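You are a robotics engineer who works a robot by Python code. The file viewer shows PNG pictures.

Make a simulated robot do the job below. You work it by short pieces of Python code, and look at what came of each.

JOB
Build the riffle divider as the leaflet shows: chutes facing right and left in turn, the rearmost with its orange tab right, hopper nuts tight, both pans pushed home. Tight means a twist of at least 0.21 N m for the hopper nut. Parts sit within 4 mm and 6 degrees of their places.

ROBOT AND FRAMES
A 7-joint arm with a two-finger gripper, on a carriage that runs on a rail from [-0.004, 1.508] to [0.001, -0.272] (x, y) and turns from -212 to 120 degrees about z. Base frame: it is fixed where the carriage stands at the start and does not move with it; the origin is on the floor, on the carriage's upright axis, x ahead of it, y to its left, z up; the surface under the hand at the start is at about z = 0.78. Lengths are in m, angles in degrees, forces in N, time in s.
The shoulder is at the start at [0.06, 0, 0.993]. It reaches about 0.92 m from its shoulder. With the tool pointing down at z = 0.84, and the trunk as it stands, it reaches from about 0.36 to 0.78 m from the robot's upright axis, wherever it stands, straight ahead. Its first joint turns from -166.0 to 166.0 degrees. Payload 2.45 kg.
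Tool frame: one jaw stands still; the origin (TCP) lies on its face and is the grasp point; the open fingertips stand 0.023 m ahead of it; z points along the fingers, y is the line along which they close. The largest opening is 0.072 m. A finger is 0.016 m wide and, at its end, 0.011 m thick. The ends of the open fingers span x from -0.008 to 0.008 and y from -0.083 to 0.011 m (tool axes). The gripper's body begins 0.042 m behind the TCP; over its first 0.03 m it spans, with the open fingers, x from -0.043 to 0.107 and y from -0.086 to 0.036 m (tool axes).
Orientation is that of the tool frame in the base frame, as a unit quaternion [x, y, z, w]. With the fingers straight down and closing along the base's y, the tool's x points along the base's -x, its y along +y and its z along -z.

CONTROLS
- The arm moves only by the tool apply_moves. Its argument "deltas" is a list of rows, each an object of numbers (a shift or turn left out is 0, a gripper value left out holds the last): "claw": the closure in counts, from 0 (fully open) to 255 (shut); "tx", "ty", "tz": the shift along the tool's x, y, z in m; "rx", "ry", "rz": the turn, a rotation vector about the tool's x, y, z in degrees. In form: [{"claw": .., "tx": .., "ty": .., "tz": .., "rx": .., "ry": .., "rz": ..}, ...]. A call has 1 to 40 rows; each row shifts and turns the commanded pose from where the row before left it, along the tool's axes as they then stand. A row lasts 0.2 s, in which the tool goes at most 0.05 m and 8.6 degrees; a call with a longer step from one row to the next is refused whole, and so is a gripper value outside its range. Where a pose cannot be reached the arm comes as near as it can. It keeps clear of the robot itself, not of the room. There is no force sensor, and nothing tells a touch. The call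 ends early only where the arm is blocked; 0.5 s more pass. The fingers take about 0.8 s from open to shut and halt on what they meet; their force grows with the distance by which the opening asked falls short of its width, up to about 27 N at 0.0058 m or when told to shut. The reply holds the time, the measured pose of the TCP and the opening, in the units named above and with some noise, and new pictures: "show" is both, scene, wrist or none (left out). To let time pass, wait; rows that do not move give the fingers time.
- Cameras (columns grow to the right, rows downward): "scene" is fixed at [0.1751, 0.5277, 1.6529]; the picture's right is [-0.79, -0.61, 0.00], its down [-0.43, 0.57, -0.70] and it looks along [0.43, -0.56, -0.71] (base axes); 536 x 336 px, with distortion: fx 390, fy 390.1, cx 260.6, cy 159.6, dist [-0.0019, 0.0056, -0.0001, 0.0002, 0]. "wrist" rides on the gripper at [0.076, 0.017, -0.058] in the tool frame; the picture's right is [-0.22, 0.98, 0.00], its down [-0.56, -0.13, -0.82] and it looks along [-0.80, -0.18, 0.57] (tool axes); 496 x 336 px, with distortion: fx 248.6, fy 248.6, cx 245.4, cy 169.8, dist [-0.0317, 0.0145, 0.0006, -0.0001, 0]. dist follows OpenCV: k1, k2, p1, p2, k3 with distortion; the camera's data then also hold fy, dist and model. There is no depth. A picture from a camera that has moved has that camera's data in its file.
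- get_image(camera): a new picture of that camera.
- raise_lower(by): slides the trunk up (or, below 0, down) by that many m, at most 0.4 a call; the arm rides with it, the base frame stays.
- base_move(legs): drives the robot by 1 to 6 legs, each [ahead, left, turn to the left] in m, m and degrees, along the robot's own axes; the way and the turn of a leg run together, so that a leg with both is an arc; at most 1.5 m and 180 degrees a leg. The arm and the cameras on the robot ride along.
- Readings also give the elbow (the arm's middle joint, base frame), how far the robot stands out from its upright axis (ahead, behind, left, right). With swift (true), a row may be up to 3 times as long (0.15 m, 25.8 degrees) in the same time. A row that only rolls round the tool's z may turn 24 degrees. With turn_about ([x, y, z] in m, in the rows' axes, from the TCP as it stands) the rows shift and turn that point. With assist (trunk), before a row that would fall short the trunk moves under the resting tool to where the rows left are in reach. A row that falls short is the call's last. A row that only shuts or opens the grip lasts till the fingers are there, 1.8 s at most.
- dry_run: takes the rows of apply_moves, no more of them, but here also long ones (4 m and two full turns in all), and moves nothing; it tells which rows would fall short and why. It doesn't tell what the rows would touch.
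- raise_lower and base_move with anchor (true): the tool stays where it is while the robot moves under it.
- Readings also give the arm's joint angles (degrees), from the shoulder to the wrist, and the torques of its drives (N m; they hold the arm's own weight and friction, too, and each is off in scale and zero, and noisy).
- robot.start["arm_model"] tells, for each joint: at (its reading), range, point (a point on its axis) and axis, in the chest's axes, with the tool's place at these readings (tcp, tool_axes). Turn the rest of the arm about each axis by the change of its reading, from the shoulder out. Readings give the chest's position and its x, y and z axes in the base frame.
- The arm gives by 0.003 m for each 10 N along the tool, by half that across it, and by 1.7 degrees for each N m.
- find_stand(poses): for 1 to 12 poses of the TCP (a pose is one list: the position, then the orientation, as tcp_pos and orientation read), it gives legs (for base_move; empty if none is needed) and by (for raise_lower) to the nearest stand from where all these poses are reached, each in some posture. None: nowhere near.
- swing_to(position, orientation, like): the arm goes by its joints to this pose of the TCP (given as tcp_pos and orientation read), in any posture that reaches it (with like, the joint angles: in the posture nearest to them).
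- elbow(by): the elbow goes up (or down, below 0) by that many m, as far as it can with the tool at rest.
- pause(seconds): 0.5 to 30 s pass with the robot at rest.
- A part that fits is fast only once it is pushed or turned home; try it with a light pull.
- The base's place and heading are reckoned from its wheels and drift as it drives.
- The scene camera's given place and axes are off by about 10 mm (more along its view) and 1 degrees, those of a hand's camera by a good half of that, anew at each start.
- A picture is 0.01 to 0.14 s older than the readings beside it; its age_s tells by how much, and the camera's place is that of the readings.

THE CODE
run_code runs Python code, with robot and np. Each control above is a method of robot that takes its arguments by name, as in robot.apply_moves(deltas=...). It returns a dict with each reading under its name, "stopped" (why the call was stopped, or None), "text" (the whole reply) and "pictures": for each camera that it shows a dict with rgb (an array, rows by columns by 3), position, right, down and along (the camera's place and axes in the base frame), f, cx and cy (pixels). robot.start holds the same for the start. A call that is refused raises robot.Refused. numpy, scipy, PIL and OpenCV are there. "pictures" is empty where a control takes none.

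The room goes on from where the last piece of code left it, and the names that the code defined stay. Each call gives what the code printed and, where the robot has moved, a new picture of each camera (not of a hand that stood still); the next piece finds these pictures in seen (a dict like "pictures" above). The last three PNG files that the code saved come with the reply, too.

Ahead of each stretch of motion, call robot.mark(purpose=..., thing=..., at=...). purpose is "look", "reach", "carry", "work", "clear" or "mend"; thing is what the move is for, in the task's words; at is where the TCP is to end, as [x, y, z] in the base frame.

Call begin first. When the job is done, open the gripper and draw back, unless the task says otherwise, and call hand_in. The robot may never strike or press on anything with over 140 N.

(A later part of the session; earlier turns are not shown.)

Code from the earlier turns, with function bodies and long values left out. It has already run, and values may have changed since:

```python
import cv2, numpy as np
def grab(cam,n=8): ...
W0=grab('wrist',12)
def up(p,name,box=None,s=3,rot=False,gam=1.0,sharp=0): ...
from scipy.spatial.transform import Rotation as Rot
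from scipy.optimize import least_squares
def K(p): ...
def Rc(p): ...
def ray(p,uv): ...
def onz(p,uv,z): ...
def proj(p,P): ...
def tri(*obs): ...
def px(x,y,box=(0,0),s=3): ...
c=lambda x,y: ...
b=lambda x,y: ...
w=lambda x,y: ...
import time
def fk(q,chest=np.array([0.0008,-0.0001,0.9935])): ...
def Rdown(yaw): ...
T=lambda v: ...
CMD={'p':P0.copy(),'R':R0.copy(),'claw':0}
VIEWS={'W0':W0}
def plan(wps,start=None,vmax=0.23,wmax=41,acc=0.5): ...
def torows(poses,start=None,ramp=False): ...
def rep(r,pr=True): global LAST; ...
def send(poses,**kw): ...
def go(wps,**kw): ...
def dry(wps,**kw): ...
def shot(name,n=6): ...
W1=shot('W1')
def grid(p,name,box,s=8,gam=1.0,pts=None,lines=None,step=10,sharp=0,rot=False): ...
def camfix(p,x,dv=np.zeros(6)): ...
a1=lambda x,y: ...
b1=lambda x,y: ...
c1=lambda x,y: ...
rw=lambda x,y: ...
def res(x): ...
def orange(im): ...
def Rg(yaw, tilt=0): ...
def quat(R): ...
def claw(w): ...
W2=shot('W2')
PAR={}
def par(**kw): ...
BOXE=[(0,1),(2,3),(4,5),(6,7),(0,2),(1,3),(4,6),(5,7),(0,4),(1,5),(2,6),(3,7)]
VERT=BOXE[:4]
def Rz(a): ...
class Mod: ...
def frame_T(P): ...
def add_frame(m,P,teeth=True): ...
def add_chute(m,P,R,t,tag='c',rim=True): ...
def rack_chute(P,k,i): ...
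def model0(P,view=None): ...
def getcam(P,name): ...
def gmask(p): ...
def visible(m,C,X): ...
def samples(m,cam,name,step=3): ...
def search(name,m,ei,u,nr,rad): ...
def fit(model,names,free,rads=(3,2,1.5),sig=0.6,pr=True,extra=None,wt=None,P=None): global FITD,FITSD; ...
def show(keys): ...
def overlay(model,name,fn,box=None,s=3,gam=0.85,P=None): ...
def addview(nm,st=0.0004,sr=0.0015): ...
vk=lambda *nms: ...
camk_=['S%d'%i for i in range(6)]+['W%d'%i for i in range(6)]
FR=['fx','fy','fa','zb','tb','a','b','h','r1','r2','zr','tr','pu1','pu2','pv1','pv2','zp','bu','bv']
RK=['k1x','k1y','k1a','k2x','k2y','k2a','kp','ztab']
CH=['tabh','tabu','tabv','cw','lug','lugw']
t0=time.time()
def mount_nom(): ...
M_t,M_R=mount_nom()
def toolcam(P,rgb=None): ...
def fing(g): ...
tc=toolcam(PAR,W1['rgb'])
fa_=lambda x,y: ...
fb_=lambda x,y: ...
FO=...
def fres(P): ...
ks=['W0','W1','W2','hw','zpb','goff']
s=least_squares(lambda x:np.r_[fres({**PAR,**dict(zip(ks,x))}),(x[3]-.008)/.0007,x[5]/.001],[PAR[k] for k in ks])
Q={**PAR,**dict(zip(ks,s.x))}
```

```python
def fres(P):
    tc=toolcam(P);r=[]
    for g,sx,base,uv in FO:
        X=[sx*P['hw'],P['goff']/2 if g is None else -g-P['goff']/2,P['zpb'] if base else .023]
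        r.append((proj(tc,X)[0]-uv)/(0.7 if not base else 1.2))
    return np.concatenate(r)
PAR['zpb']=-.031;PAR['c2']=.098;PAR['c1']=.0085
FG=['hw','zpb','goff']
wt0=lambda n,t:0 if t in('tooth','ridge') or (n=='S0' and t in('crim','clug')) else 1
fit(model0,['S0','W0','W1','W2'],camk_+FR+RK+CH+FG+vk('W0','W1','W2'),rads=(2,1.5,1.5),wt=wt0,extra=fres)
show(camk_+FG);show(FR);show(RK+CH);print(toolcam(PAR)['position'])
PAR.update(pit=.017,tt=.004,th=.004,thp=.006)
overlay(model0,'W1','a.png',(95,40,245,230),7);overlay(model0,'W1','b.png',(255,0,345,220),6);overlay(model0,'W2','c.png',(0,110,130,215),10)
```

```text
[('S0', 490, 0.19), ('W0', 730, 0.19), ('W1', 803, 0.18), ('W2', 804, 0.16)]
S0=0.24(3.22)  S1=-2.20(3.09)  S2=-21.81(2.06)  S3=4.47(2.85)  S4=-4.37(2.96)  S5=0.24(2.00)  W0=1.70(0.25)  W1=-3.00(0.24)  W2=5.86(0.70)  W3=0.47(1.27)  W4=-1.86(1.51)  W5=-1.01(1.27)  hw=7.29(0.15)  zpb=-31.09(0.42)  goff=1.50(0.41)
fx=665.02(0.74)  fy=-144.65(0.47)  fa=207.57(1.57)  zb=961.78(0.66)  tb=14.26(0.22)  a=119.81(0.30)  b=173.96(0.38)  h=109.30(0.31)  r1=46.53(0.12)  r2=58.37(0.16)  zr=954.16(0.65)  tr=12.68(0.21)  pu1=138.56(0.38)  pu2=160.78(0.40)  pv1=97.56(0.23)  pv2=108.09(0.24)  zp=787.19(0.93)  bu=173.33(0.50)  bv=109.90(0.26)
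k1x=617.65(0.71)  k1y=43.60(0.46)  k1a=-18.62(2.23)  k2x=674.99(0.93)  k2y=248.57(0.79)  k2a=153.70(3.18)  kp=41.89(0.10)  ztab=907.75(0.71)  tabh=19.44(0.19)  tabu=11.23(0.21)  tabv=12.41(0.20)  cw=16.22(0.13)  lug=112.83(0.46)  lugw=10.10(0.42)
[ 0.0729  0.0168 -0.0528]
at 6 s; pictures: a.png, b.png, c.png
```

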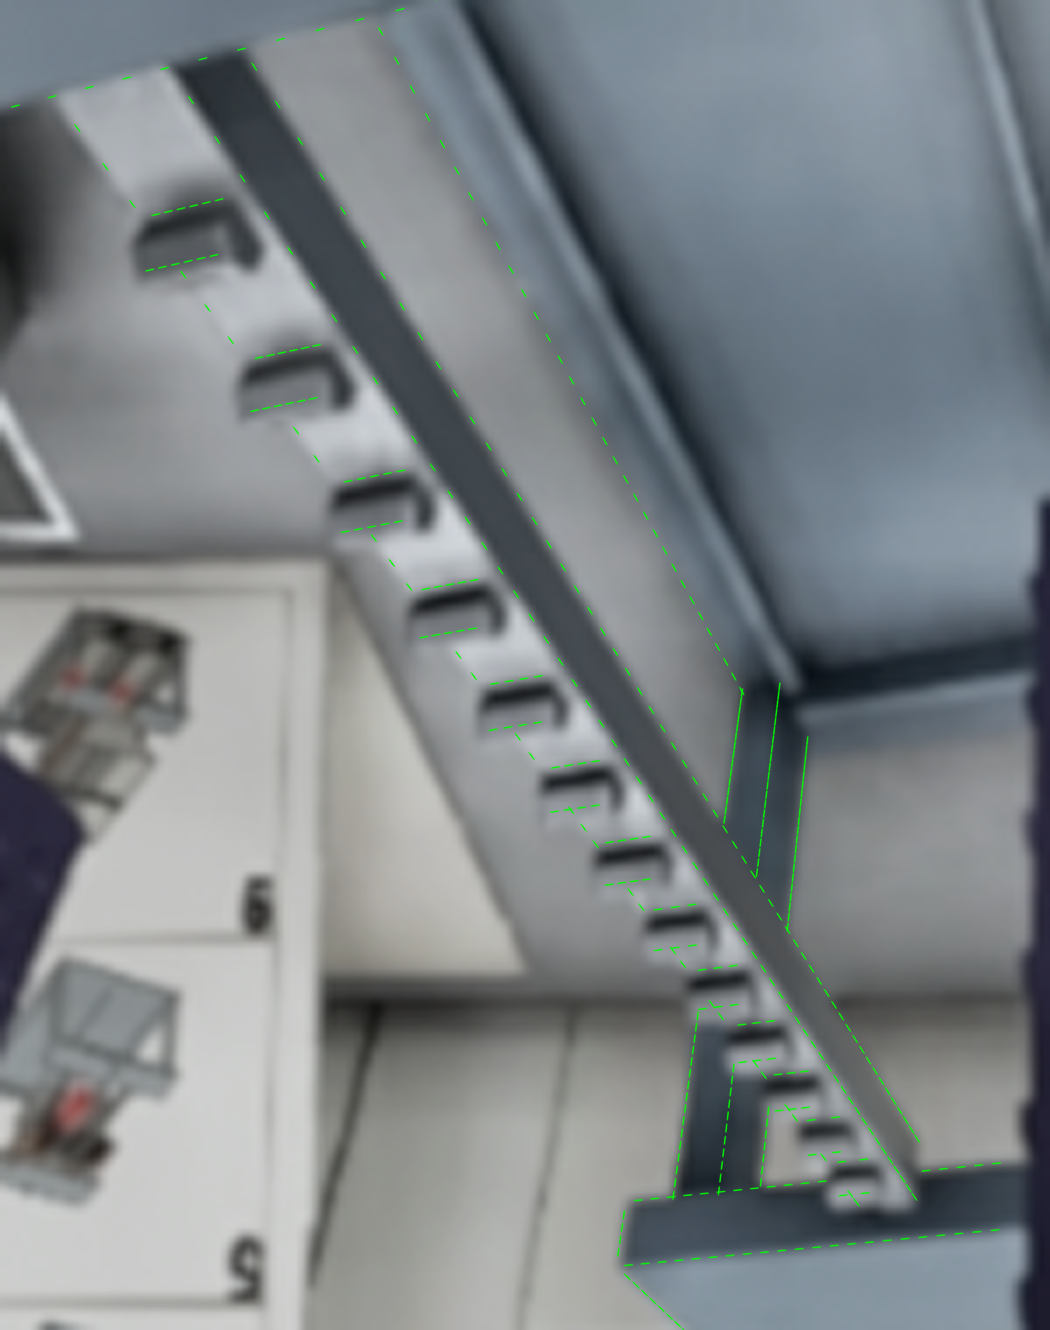

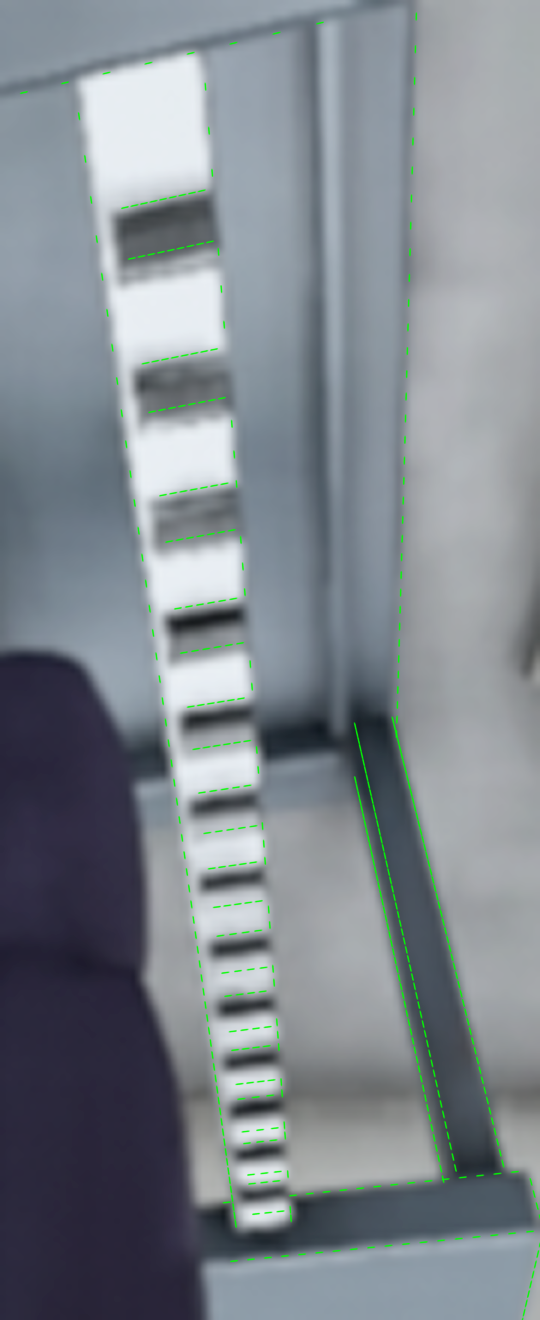

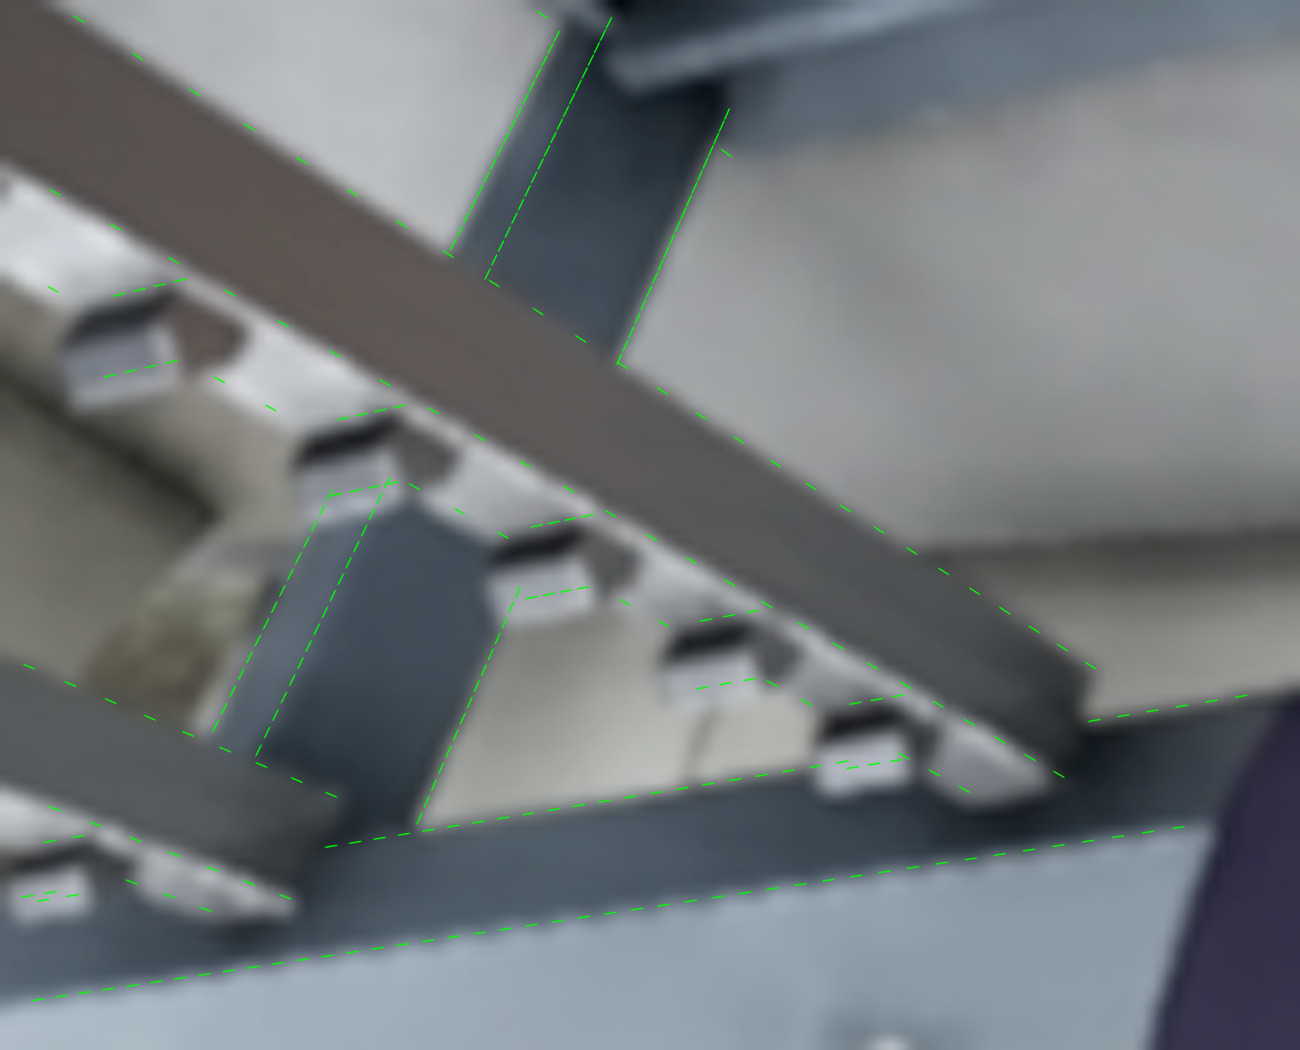

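```python
par(toff=(0,.001),r3=(.0585,.002))
def add_frame(m,P,teeth=True):
    R,t=frame_T(P)
    for su in (1,-1):
        m.box(R,t,(su*P['a'],su*P['b']),(-P['h'],P['h']),(P['zb']-P['tb'],P['zb']),tag='beam')
        m.box(R,t,(su*P['su']-.002,su*P['su']+.002),(-.002,.002),(P['zb'],P['zb']+P['sh']),edges=[],tag='stud')
        m.box(R,t,(-P['a'],P['a']),(su*P['r1'],su*P['r2']),(P['zr']-P['tr'],P['zr']),edges=BOXE[8:],tag='rail')
        for sv in (1,-1): m.box(R,t,(su*P['pu1'],su*P['pu2']),(sv*P['pv1'],sv*P['pv2']),(P['zp'],P['zb']-P['tb']),edges=VERT,tag='post')
        if teeth:
          for k in range(13):
            u=(k-6)*P['pit']+P['toff'];v=(su*(P['r1']+P['tg']),su*P['r3'])
            m.box(R,t,(u-P['tt']/2,u+P['tt']/2),v,(P['zr'],P['zr']+P['th']),edges=[(0,2),(4,6),(1,3),(5,7)],tag='tooth')
            m.box(R,t,(u-P['tt']/4,u+P['tt']/4),v,(P['zr'],P['zr']+(P['th']+P['thp'])/2),edges=[],tag='tooth')
            m.poly(R,t,[(u,v[0],P['zr']+P['thp']),(u,v[1],P['zr']+P['thp'])],[(0,1)],tag='ridge')
    m.box(R,t,(-P['bu'],P['bu']),(-P['bv'],P['bv']),(P['zt'],P['zp']),edges=[(1,3),(1,5),(3,7)],tag='plate')
PAR.update(thp=.008,th=.004,tt=.004,toff=.0005)
TE=['pit','tt','th','thp','toff']
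fit(model0,['W1','W2'],TE,rads=(1.5,1.2,1),wt=lambda n,t:1 if t in('tooth','ridge') else 0);show(TE)
wt1=lambda n,t:0 if (n in('S0','W0') and t in('tooth','ridge')) or (n=='S0' and t in('crim','clug')) else 1
fit(model0,['S0','W0','W1','W2'],camk_+FR+RK+CH+FG+TE+vk('W0','W1','W2'),rads=(1.5,1.2),wt=wt1,extra=fres)
show(camk_+FG);show(FR);show(TE);show(RK+CH);print(toolcam(PAR)['position'])
overlay(model0,'W1','a.png',(95,40,245,230),7);overlay(model0,'W2','c.png',(0,110,130,215),10)
```

```text
[('W1', 147, 0.21), ('W2', 25, 0.35)]
pit=17.08(0.04)  tt=2.95(0.90)  th=3.80(0.26)  thp=7.87(0.57)  toff=0.29(0.51)
[('S0', 469, 0.18), ('W0', 683, 0.17), ('W1', 920, 0.17), ('W2', 820, 0.16)]
S0=-0.14(3.30)  S1=-2.18(3.15)  S2=-22.15(2.10)  S3=4.51(2.90)  S4=-4.08(3.03)  S5=-0.19(2.05)  W0=1.69(0.25)  W1=-3.02(0.24)  W2=5.84(0.70)  W3=0.30(1.28)  W4=-1.79(1.51)  W5=-1.19(1.27)  hw=7.30(0.15)  zpb=-31.09(0.42)  goff=1.50(0.41)
fx=665.17(0.75)  fy=-144.70(0.47)  fa=207.67(1.59)  zb=961.74(0.67)  tb=14.29(0.23)  a=119.93(0.30)  b=174.06(0.38)  h=109.38(0.32)  r1=46.53(0.13)  r2=58.44(0.17)  zr=954.18(0.66)  tr=12.66(0.21)  pu1=138.61(0.39)  pu2=160.83(0.41)  pv1=97.60(0.24)  pv2=108.13(0.24)  zp=787.21(0.95)  bu=173.41(0.51)  bv=109.94(0.27)
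pit=17.09(0.05)  tt=2.91(0.89)  th=3.78(0.25)  thp=7.90(0.56)  toff=0.17(0.54)
k1x=617.66(0.71)  k1y=43.56(0.46)  k1a=-18.40(2.26)  k2x=674.94(0.94)  k2y=248.63(0.79)  k2a=154.06(3.26)  kp=41.91(0.11)  ztab=907.73(0.72)  tabh=19.43(0.20)  tabu=11.28(0.22)  tabv=12.38(0.21)  cw=16.22(0.13)  lug=112.91(0.47)  lugw=10.12(0.43)
[ 0.0729  0.0168 -0.0528]
at 6 s; pictures: a.png, c.png
```

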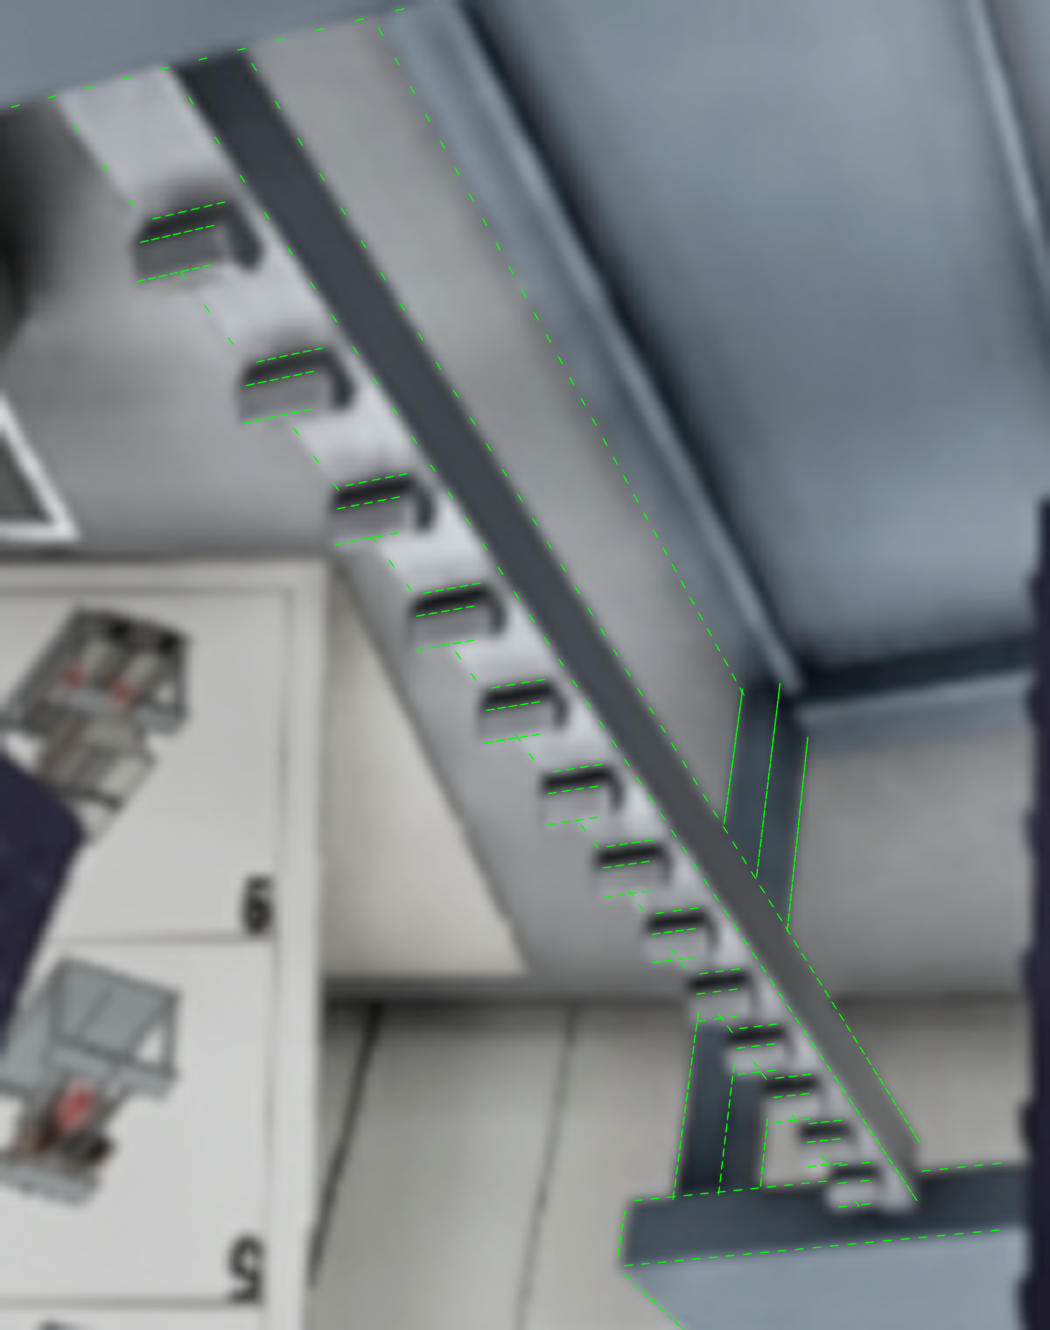

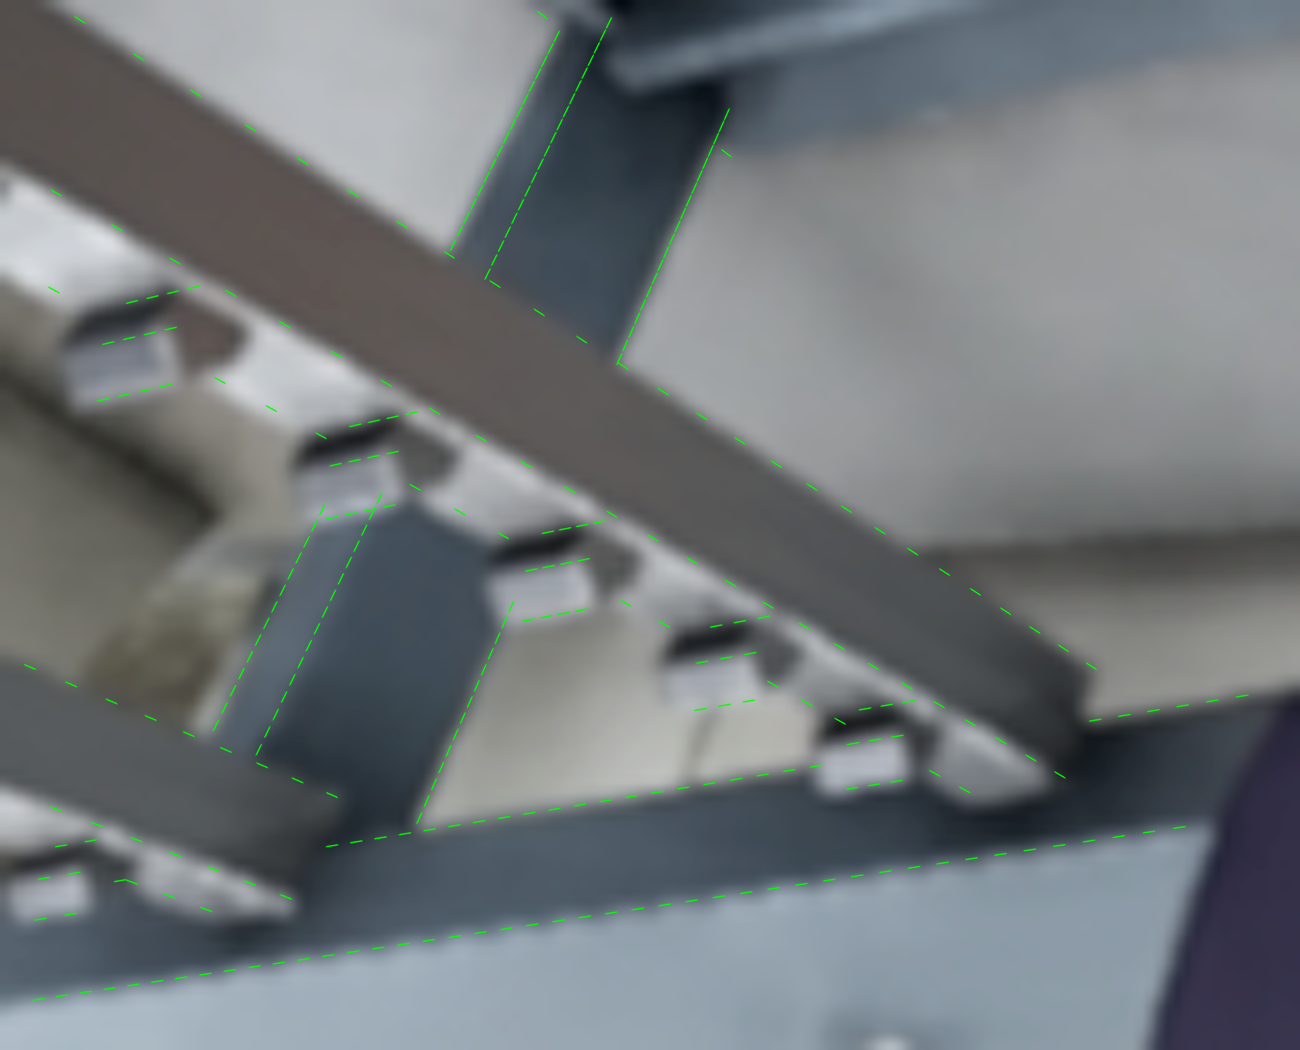

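```python
par(kz=(.885,.005),kr1=(.047,.003),kr2=(.059,.003),ktr=(.008,.005),kl=(.142,.01))
VC=lambda P:(P['lug']-P['tabv']/2)/2   # tab centre to the chute's middle
def add_rack(m,P,k):
    R,t=rack_chute(P,k,4);t=t+R@np.array([0,VC(P),0]);t[2]=0
    for s_ in(1,-1):
        m.box(R,t,(-P['kl'],P['kl']),(s_*P['kr1'],s_*P['kr2']),(P['kz']-P['ktr'],P['kz']),edges=BOXE[8:],tag='krail')
        for i in range(1,8):
            for e in(-1,1):
                u=(4-i)*P['kp']+e*.0085
                m.box(R,t,(u-.003,u+.003),(s_*P['kr1'],s_*P['kr2']),(P['kz'],P['kz']+.006),edges=[],tag='ktooth')
INRACK={(k,i) for k in(1,2) for i in range(1,8)};INFRAME=set()
for v in VIEWS.values(): v['rack']=set(INRACK);v['frame']=set()
def model1(P,view):
    v=VIEWS[view];m=Mod();add_frame(m,P)
    for k in(1,2): add_rack(m,P,k)
    for k,i in sorted(v['rack']):
        R,t=rack_chute(P,k,i);n='c%d%d'%(k,i)
        add_chute(m,P,R@Rz(P.get(n+'a',0)),t+R@np.array([P.get(n+'u',0),P.get(n+'v',0),0]))
    return m
KR=['kz','kr1','kr2','ktr']
fit(model1,['W0','W1','W2'],KR,rads=(4,3,2,1.5),wt=lambda n,t:t=='krail');show(KR)
overlay(model1,'W2','a.png',(150,0,496,170),4)
def est(name,P=None):
    P=P or PAR;cam=getcam(P,name);tc=toolcam(P)
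    R=Rc(cam)@Rc(tc).T;return cam['position']-R@tc['position'],R
def sync(name):
    p,R=est(name);v=VIEWS[name]
    print(name,'seen-cmd mm',np.round((p-CMD['p'])*1e3,1),'deg',np.round(Rot.from_matrix(R@CMD['R'].T).as_rotvec(degrees=True),2),'| seen-read',np.round((p-v['tp'])*1e3,1),np.round(Rot.from_matrix(R@v['tR'].T).as_rotvec(degrees=True),2))
    CMD['p'],CMD['R']=p,R
sync('W2')
def grasp_pose(R,t,tilt,d=None,clear=0.):
    d=(.015-.0015*abs(tilt)/22) if d is None else d
    Rt=R@Rg(0,tilt);tip=t+R@np.array([0,PAR['tabv']/2+clear,-d])
    return tip-Rt@np.array([0,0,.023]),Rt
Rk,tk=rack_chute(PAR,2,1);pg,Rgk=grasp_pose(Rk,tk,22,clear=.003)
wp=[dict(p=pg+[-.02,-.015,.06],R=Rgk),dict(p=pg+[0,0,.026],v=.12)]
print(pg);dry(wp)
```

```text
[('W0', 86, 0.37), ('W1', 111, 0.36), ('W2', 163, 0.35)]
kz=882.25(0.19)  kr1=47.95(0.12)  kr2=59.64(0.16)  ktr=0.48(0.29)
W2 seen-cmd mm [ 0.1 -2.7  2.1] deg [0.01 0.07 0.16] | seen-read [ 0.1 -0.3 -0.5] [-0.03 -0.1  -0.02]
[0.7892 0.2757 0.9156]
9 rows; every row is in reach
at 6 s; pictures: scene, wrist, a.png
```

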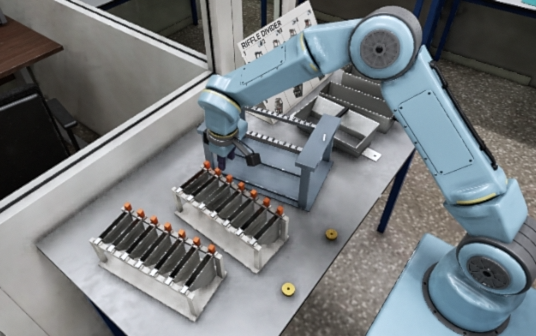

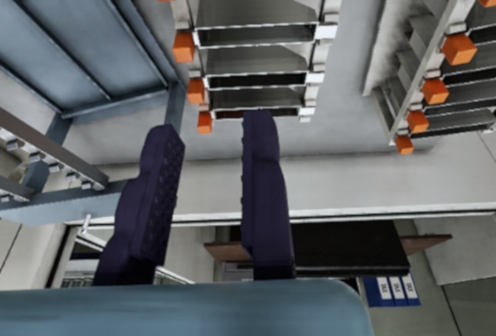

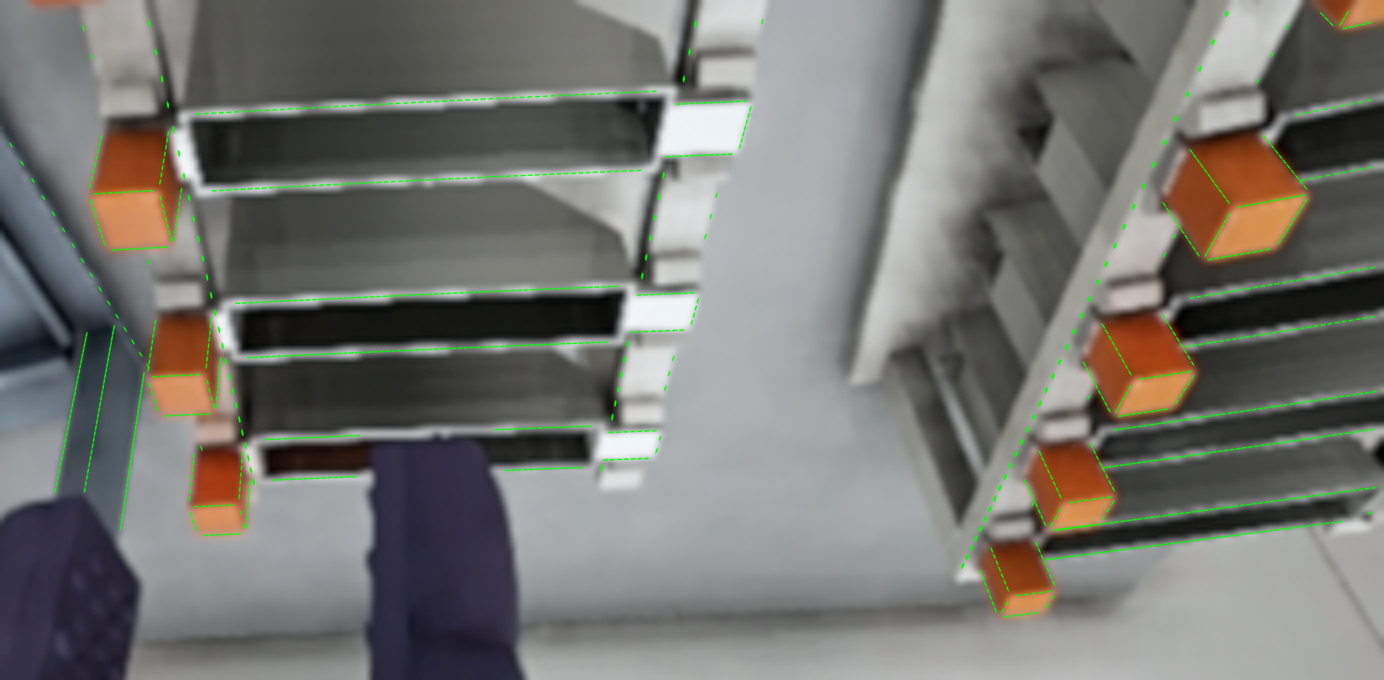

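```python
PAR.update(kz=.8845,ktr=.008,kr1=.0468,kr2=.0585)
def snap(name,st=0.0005,sr=0.002):
    v=shot(name);v['rack']=set(INRACK);v['frame']=set(INFRAME);addview(name,st,sr);return v
robot.mark(purpose='reach',thing='chute 1',at=pg.tolist())
go(wp);snap('W3')
par(c21u=(0,.001),c21v=(0,.001),c21a=(0,.01))
overlay(model1,'W3','a.png')
fit(model1,['W3'],vk('W3'),rads=(4,3,2,1.5),wt=lambda n,t:t[0]=='c');sync('W3')
overlay(model1,'W3','b.png',(150,0,496,170),4)
```

```text
t 8.8 tcp [0.7883 0.2757 0.9405] err mm [-0.9  0.  -1.1] rot err [-0.19  0.13 -0.1 ] grip 0.0295 stopped None
   q [-17.0, 71.2, 16.6, 39.2, -41.7, 59.3, 7.9] tau [-1.21, -33.54, 1.16, -8.12, -0.19, -0.31, -0.06]
[('W3', 183, 0.14)]
W3 seen-cmd mm [ 0.3  1.1 -0.3] deg [-0.09  0.07 -0.07] | seen-read [1.2 1.1 0.7] [ 0.1  -0.07  0.03]
at 9 s; pictures: scene, wrist, a.png, b.png
```

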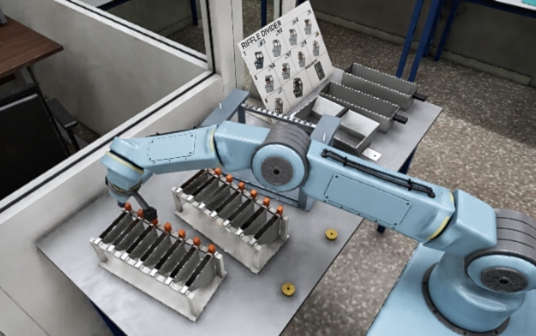

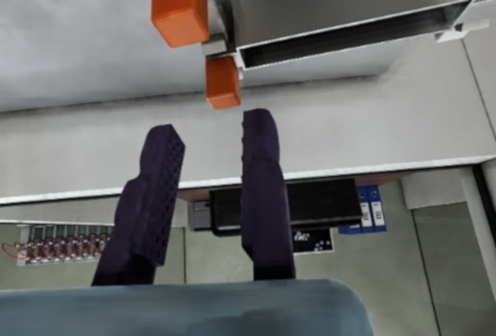

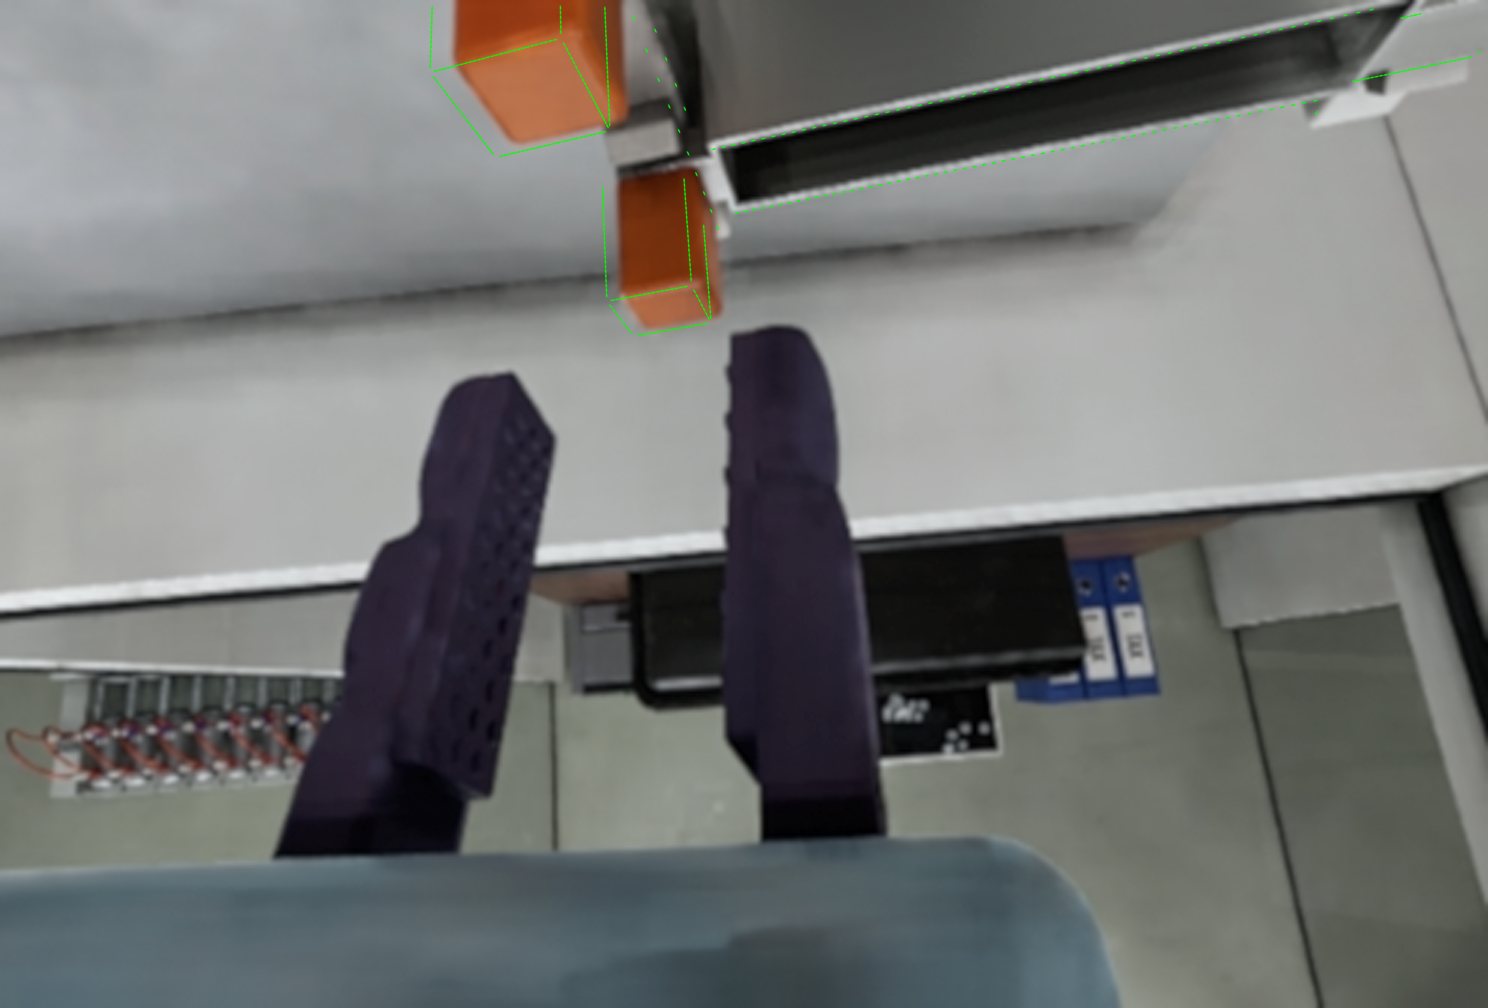

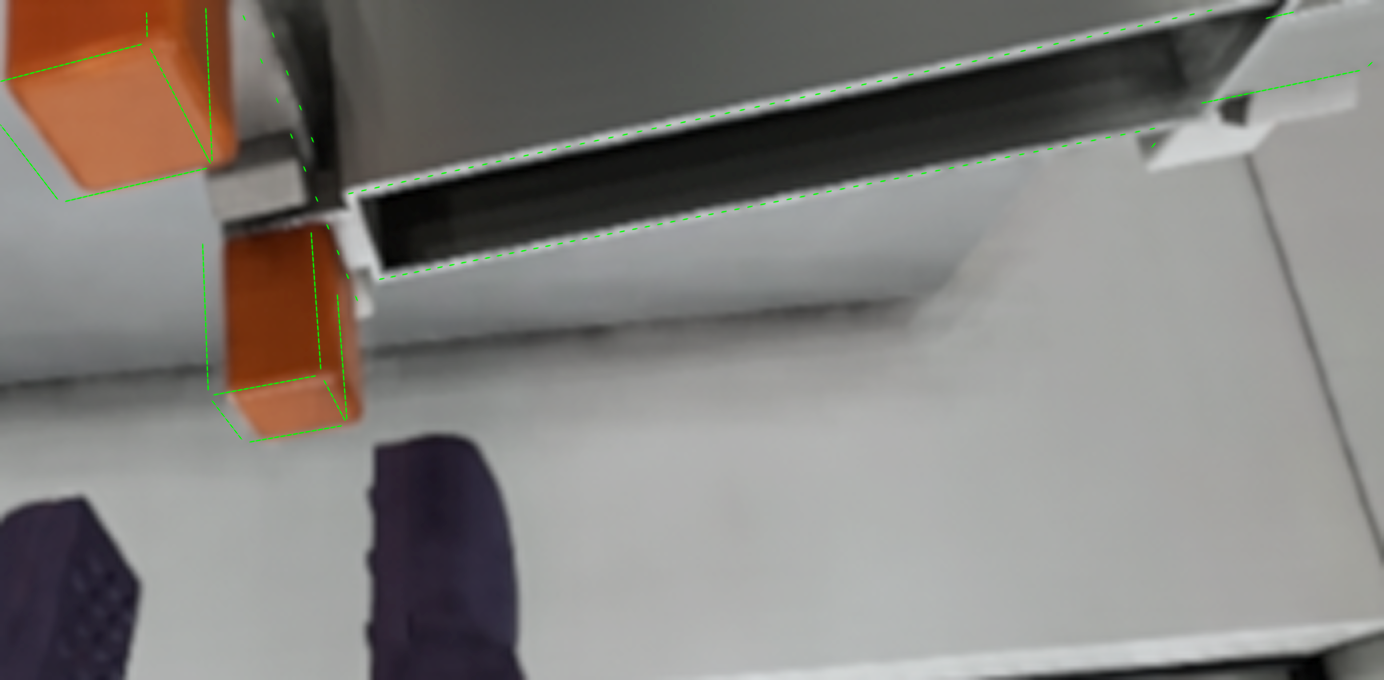

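```python
from scipy.optimize import minimize
def orange_soft(v):
    if 'or' not in v:
        f=v['rgb'].astype(np.float32);o=(f[...,0]-f[...,2])/(f[...,0]+f[...,2]+20)
        v['or']=np.clip((o-0.12)/0.2,0,1)*(f[...,0]>60)*(f[...,0]>1.15*f[...,1])
    return v['or']
def tab_sil(model,P,name):
    m=model(P,name);cam=getcam(P,name);V=m.verts();im=np.zeros(cam['rgb'].shape[:2],np.uint8)
    done=set()
    for (i0,i1),tg in zip(m.E,m.tag):
        if tg.endswith('tab') and i0 not in done and (i0,i1)==(i0,i0+2) and (i0+4) not in done and (i0-4) not in done:
            done.add(i0);X=V[i0-1:i0+7];c=(X-cam['position'])@Rc(cam)
            if c[:,2].min()<0.02 or np.abs(c[:,:2]/c[:,2:]).max()>1.4: continue
            cv2.fillConvexPoly(im,cv2.convexHull((proj(cam,X)*16).round().astype(np.int32)),255,cv2.LINE_AA,4)
    return im/255.
def coarse(model,name,keys,step=0.001,P=None):
    P=P or PAR;v=VIEWS[name];o=orange_soft(v)
    if 'mask' not in v:v['mask']=gmask(v)
    w_=~cv2.erode(v['mask'].astype(np.uint8),np.ones((5,5),np.uint8)).astype(bool)
    x0=np.array([P[k] for k in keys])
    f=lambda x:(((tab_sil(model,{**P,**dict(zip(keys,x0+x*step))},name)-o)*w_)**2).sum()+2*(x**2).sum()
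    s=minimize(f,np.zeros(len(keys)),method='Nelder-Mead',options=dict(initial_simplex=np.vstack([np.zeros(len(keys)),1.5*np.eye(len(keys))]),xatol=.1,fatol=1,maxfev=80))
    for k,x in zip(keys,x0+s.x*step):P[k]=x
    return s.x
print(coarse(model1,'W3',vk('W3')[:3]))
fit(model1,['W3'],vk('W3'),rads=(2,1.5),wt=lambda n,t:t[0]=='c');show(vk('W3'))
wt1=lambda n,t:0 if (n in('S0','W0') and t in('tooth','ridge')) or (n=='S0' and t in('crim','clug','krail')) else 1
CO=[]
for k in(1,2):
    for i in range(1,8):
        n='c%d%d'%(k,i);par(**{n+'u':(0,.0005),n+'v':(0,.0005),n+'a':(0,.004)});CO+=[n+'u',n+'v',n+'a']
ALLV=['W0','W1','W2','W3']
fit(model1,['S0']+ALLV,camk_+FR+RK+CH+FG+TE+KR+CO+vk(*ALLV),rads=(2,1.5,1.2),wt=wt1,extra=fres)
show(camk_+FG);show(FR);show(TE);show(RK+CH+KR);show(CO);show(vk(*ALLV));print(toolcam(PAR)['position'])
overlay(model1,'W3','b.png',(140,0,496,170),4)
```

```text
[-1.4425 -1.623   1.6533]
[('W3', 237, 0.16)]
W3_0=-0.07(0.23)  W3_1=-1.64(0.19)  W3_2=0.84(0.26)  W3_3=-2.12(1.29)  W3_4=-1.27(1.52)  W3_5=-2.16(1.40)
[('S0', 462, 0.17), ('W0', 761, 0.18), ('W1', 984, 0.18), ('W2', 921, 0.18), ('W3', 243, 0.1)]
S0=-0.23(3.26)  S1=-2.08(3.19)  S2=-24.31(1.71)  S3=4.15(2.94)  S4=-4.40(2.99)  S5=-1.09(1.92)  W0=1.56(0.24)  W1=-3.06(0.23)  W2=5.96(0.67)  W3=0.36(1.26)  W4=-0.88(1.33)  W5=-1.85(1.11)  hw=7.29(0.15)  zpb=-31.01(0.41)  goff=1.42(0.40)
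fx=665.67(0.67)  fy=-144.57(0.43)  fa=208.90(1.28)  zb=961.19(0.57)  tb=14.33(0.23)  a=120.18(0.26)  b=174.33(0.33)  h=109.61(0.30)  r1=46.62(0.12)  r2=58.48(0.16)  zr=953.66(0.56)  tr=12.69(0.21)  pu1=138.92(0.36)  pu2=161.15(0.36)  pv1=97.74(0.22)  pv2=108.31(0.22)  zp=786.37(0.80)  bu=173.69(0.49)  bv=110.12(0.24)
pit=17.12(0.05)  tt=2.97(0.89)  th=3.78(0.25)  thp=7.88(0.56)  toff=0.15(0.53)
k1x=617.97(0.68)  k1y=43.89(0.41)  k1a=-16.94(2.39)  k2x=675.19(0.80)  k2y=249.80(0.52)  k2a=155.57(2.77)  kp=42.02(0.13)  ztab=906.97(0.58)  tabh=19.60(0.15)  tabu=11.13(0.14)  tabv=12.32(0.12)  cw=16.24(0.10)  lug=113.04(0.39)  lugw=10.16(0.44)  kz=883.40(0.70)  kr1=47.04(0.21)  kr2=57.99(0.32)  ktr=5.19(0.44)
c11u=0.05(0.36)  c11v=-0.02(0.31)  c11a=0.26(3.29)  c12u=-0.01(0.30)  c12v=0.01(0.26)  c12a=-0.76(2.96)  c13u=0.07(0.27)  c13v=0.11(0.23)  c13a=0.36(2.64)  c14u=0.01(0.30)  c14v=0.07(0.34)  c14a=-0.62(3.64)  c15u=-0.17(0.34)  c15v=0.09(0.34)  c15a=0.22(3.91)  c16u=0.03(0.48)  c16v=0.01(0.48)  c16a=-0.01(4.00)  c17u=0.02(0.48)  c17v=-0.02(0.48)  c17a=0.00(4.00)  c21u=0.04(0.35)  c21v=0.13(0.25)  c21a=-0.99(2.98)  c22u=-0.05(0.29)  c22v=0.03(0.23)  c22a=0.19(3.56)  c23u=-0.04(0.30)  c23v=-0.07(0.33)  c23a=0.03(3.78)  c24u=-0.07(0.30)  c24v=0.03(0.31)  c24a=0.02(3.88)  c25u=0.12(0.36)  c25v=-0.01(0.37)  c25a=0.00(4.00)  c26u=-0.02(0.48)  c26v=-0.03(0.48)  c26a=0.00(4.00)  c27u=0.02(0.48)  c27v=0.01(0.48)  c27a=0.00(4.00)
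W0_0=-0.14(0.37)  W0_1=-0.10(0.37)  W0_2=0.03(0.36)  W0_3=0.15(1.07)  W0_4=0.43(1.06)  W0_5=-0.39(1.04)  W1_0=0.25(0.29)  W1_1=0.29(0.31)  W1_2=-0.32(0.30)  W1_3=0.30(0.98)  W1_4=-0.25(1.06)  W1_5=1.23(0.97)  W2_0=-0.12(0.31)  W2_1=-0.02(0.32)  W2_2=0.05(0.31)  W2_3=-0.65(0.98)  W2_4=0.38(1.11)  W2_5=-0.41(1.04)  W3_0=0.05(0.44)  W3_1=-0.34(0.44)  W3_2=0.39(0.38)  W3_3=-0.36(1.71)  W3_4=-0.67(1.82)  W3_5=-0.31(1.84)
[ 0.0729  0.0167 -0.0527]
at 9 s; pictures: b.png
```

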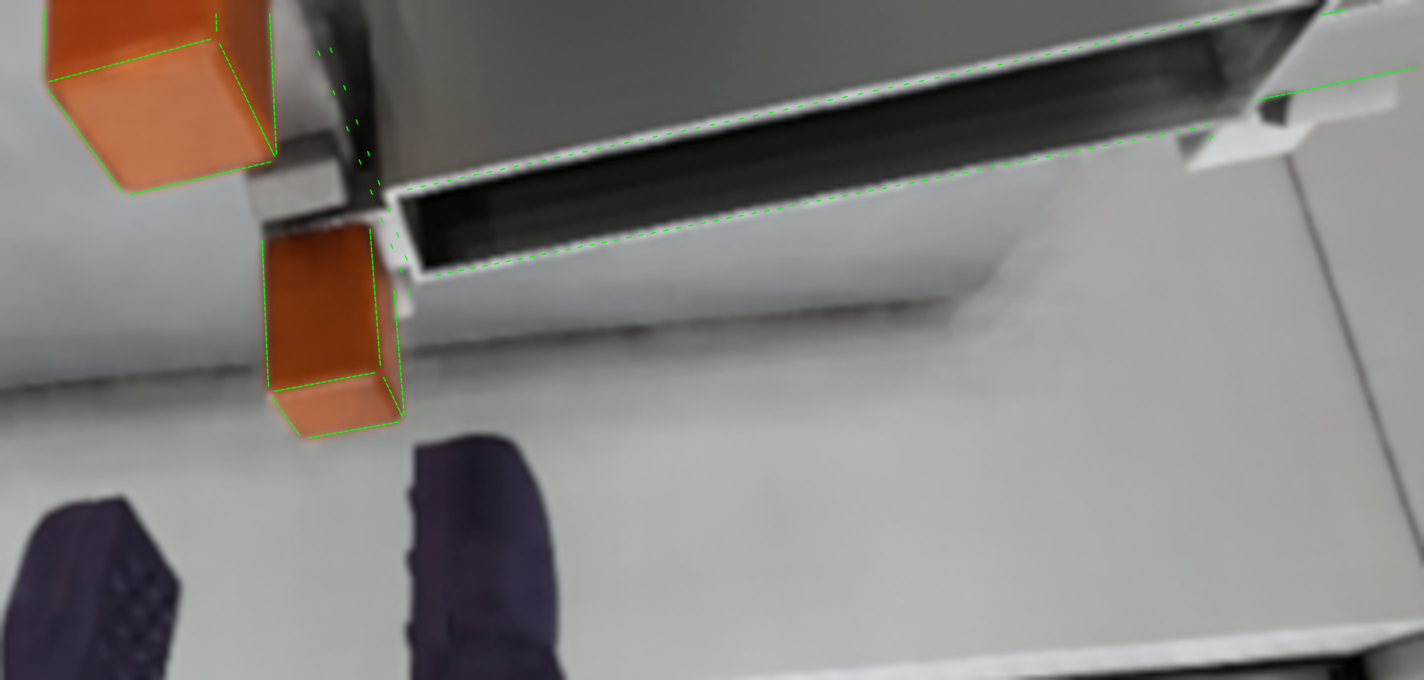

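```python
def on_plane(cam,uv,R,t,ax,val):
    d=R.T@ray(cam,uv);o=R.T@(cam['position']-t);return o+d*(val-o[ax])/d[ax]
c2_=lambda x,y:px(x,y,(355,0),8);a2_=lambda x,y:px(x,y,(160,0),8)
C2=getcam(PAR,'W2');C1=getcam(PAR,'W1');CS=getcam(PAR,'S0')
for i in (2,3):
    print(i,[ (on_plane(C2,c2_(*uv),*rack_chute(PAR,2,i),0,-.008)*1e3).round(1) for uv in [(330,430),(430,152),(465,243),(366,512),(600,118),(460,398)]])
for i in (2,3):
    print(i,[ (on_plane(C2,a2_(*uv),*rack_chute(PAR,1,i),0,-.008)*1e3).round(1) for uv in [(1240,78),(1075,2),(1162,468),(970,360),(280,230),(1272,178)]])
L=[]
for k,i in((2,7),(1,7),(2,2),(2,3),(1,3),(1,4)):
    R,t=rack_chute(PAR,k,i);L.append(np.array([(-.008,.0085,-.0196),(-.008,.0085,-.112),(-.008,.025,-.112),(-.008,.098,-.042),(-.008,.098,-.0196)])@R.T+t)
grid(CS,'a.png',(160,190,300,330),8,gam=.7,lines=[proj(CS,l) for l in L[:2]])
grid(C2,'b.png',(355,0,496,160),7,gam=.7,lines=[proj(C2,l) for l in L[2:4]])
```

```text
2 [array([  -8. ,    7.9, -109.5]), array([  -8. ,   42.9, -173. ]), array([  -8. ,   39.8, -147.7]), array([ -8. ,   7. , -90.3]), array([  -8. ,   68.6, -172.8]), array([  -8. ,   26.9, -111.4])]
3 [array([ -8. , -19.4, -58.5]), array([  -8.,    9., -110.]), array([ -8. ,   6.5, -89.5]), array([ -8. , -20.1, -42.9]), array([  -8. ,   29.8, -109.8]), array([ -8. ,  -3.9, -60. ])]
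2 [array([  -8. ,  119.9, -118.2]), array([  -8. ,  100.5, -140.1]), array([ -8. ,  98. , -36.7]), array([ -8. ,  78.4, -58.4]), array([ -8. ,  -7.1, -93.4]), array([ -8. , 120.1, -94. ])]
3 [array([ -8. ,  98.5, -36.4]), array([ -8. ,  84.8, -51.9]), array([-8. , 83. , 21.3]), array([-8. , 69.1,  5.9]), array([ -8. ,   8.7, -18.8]), array([ -8. ,  98.6, -19.2])]
at 9 s; pictures: a.png, b.png
```

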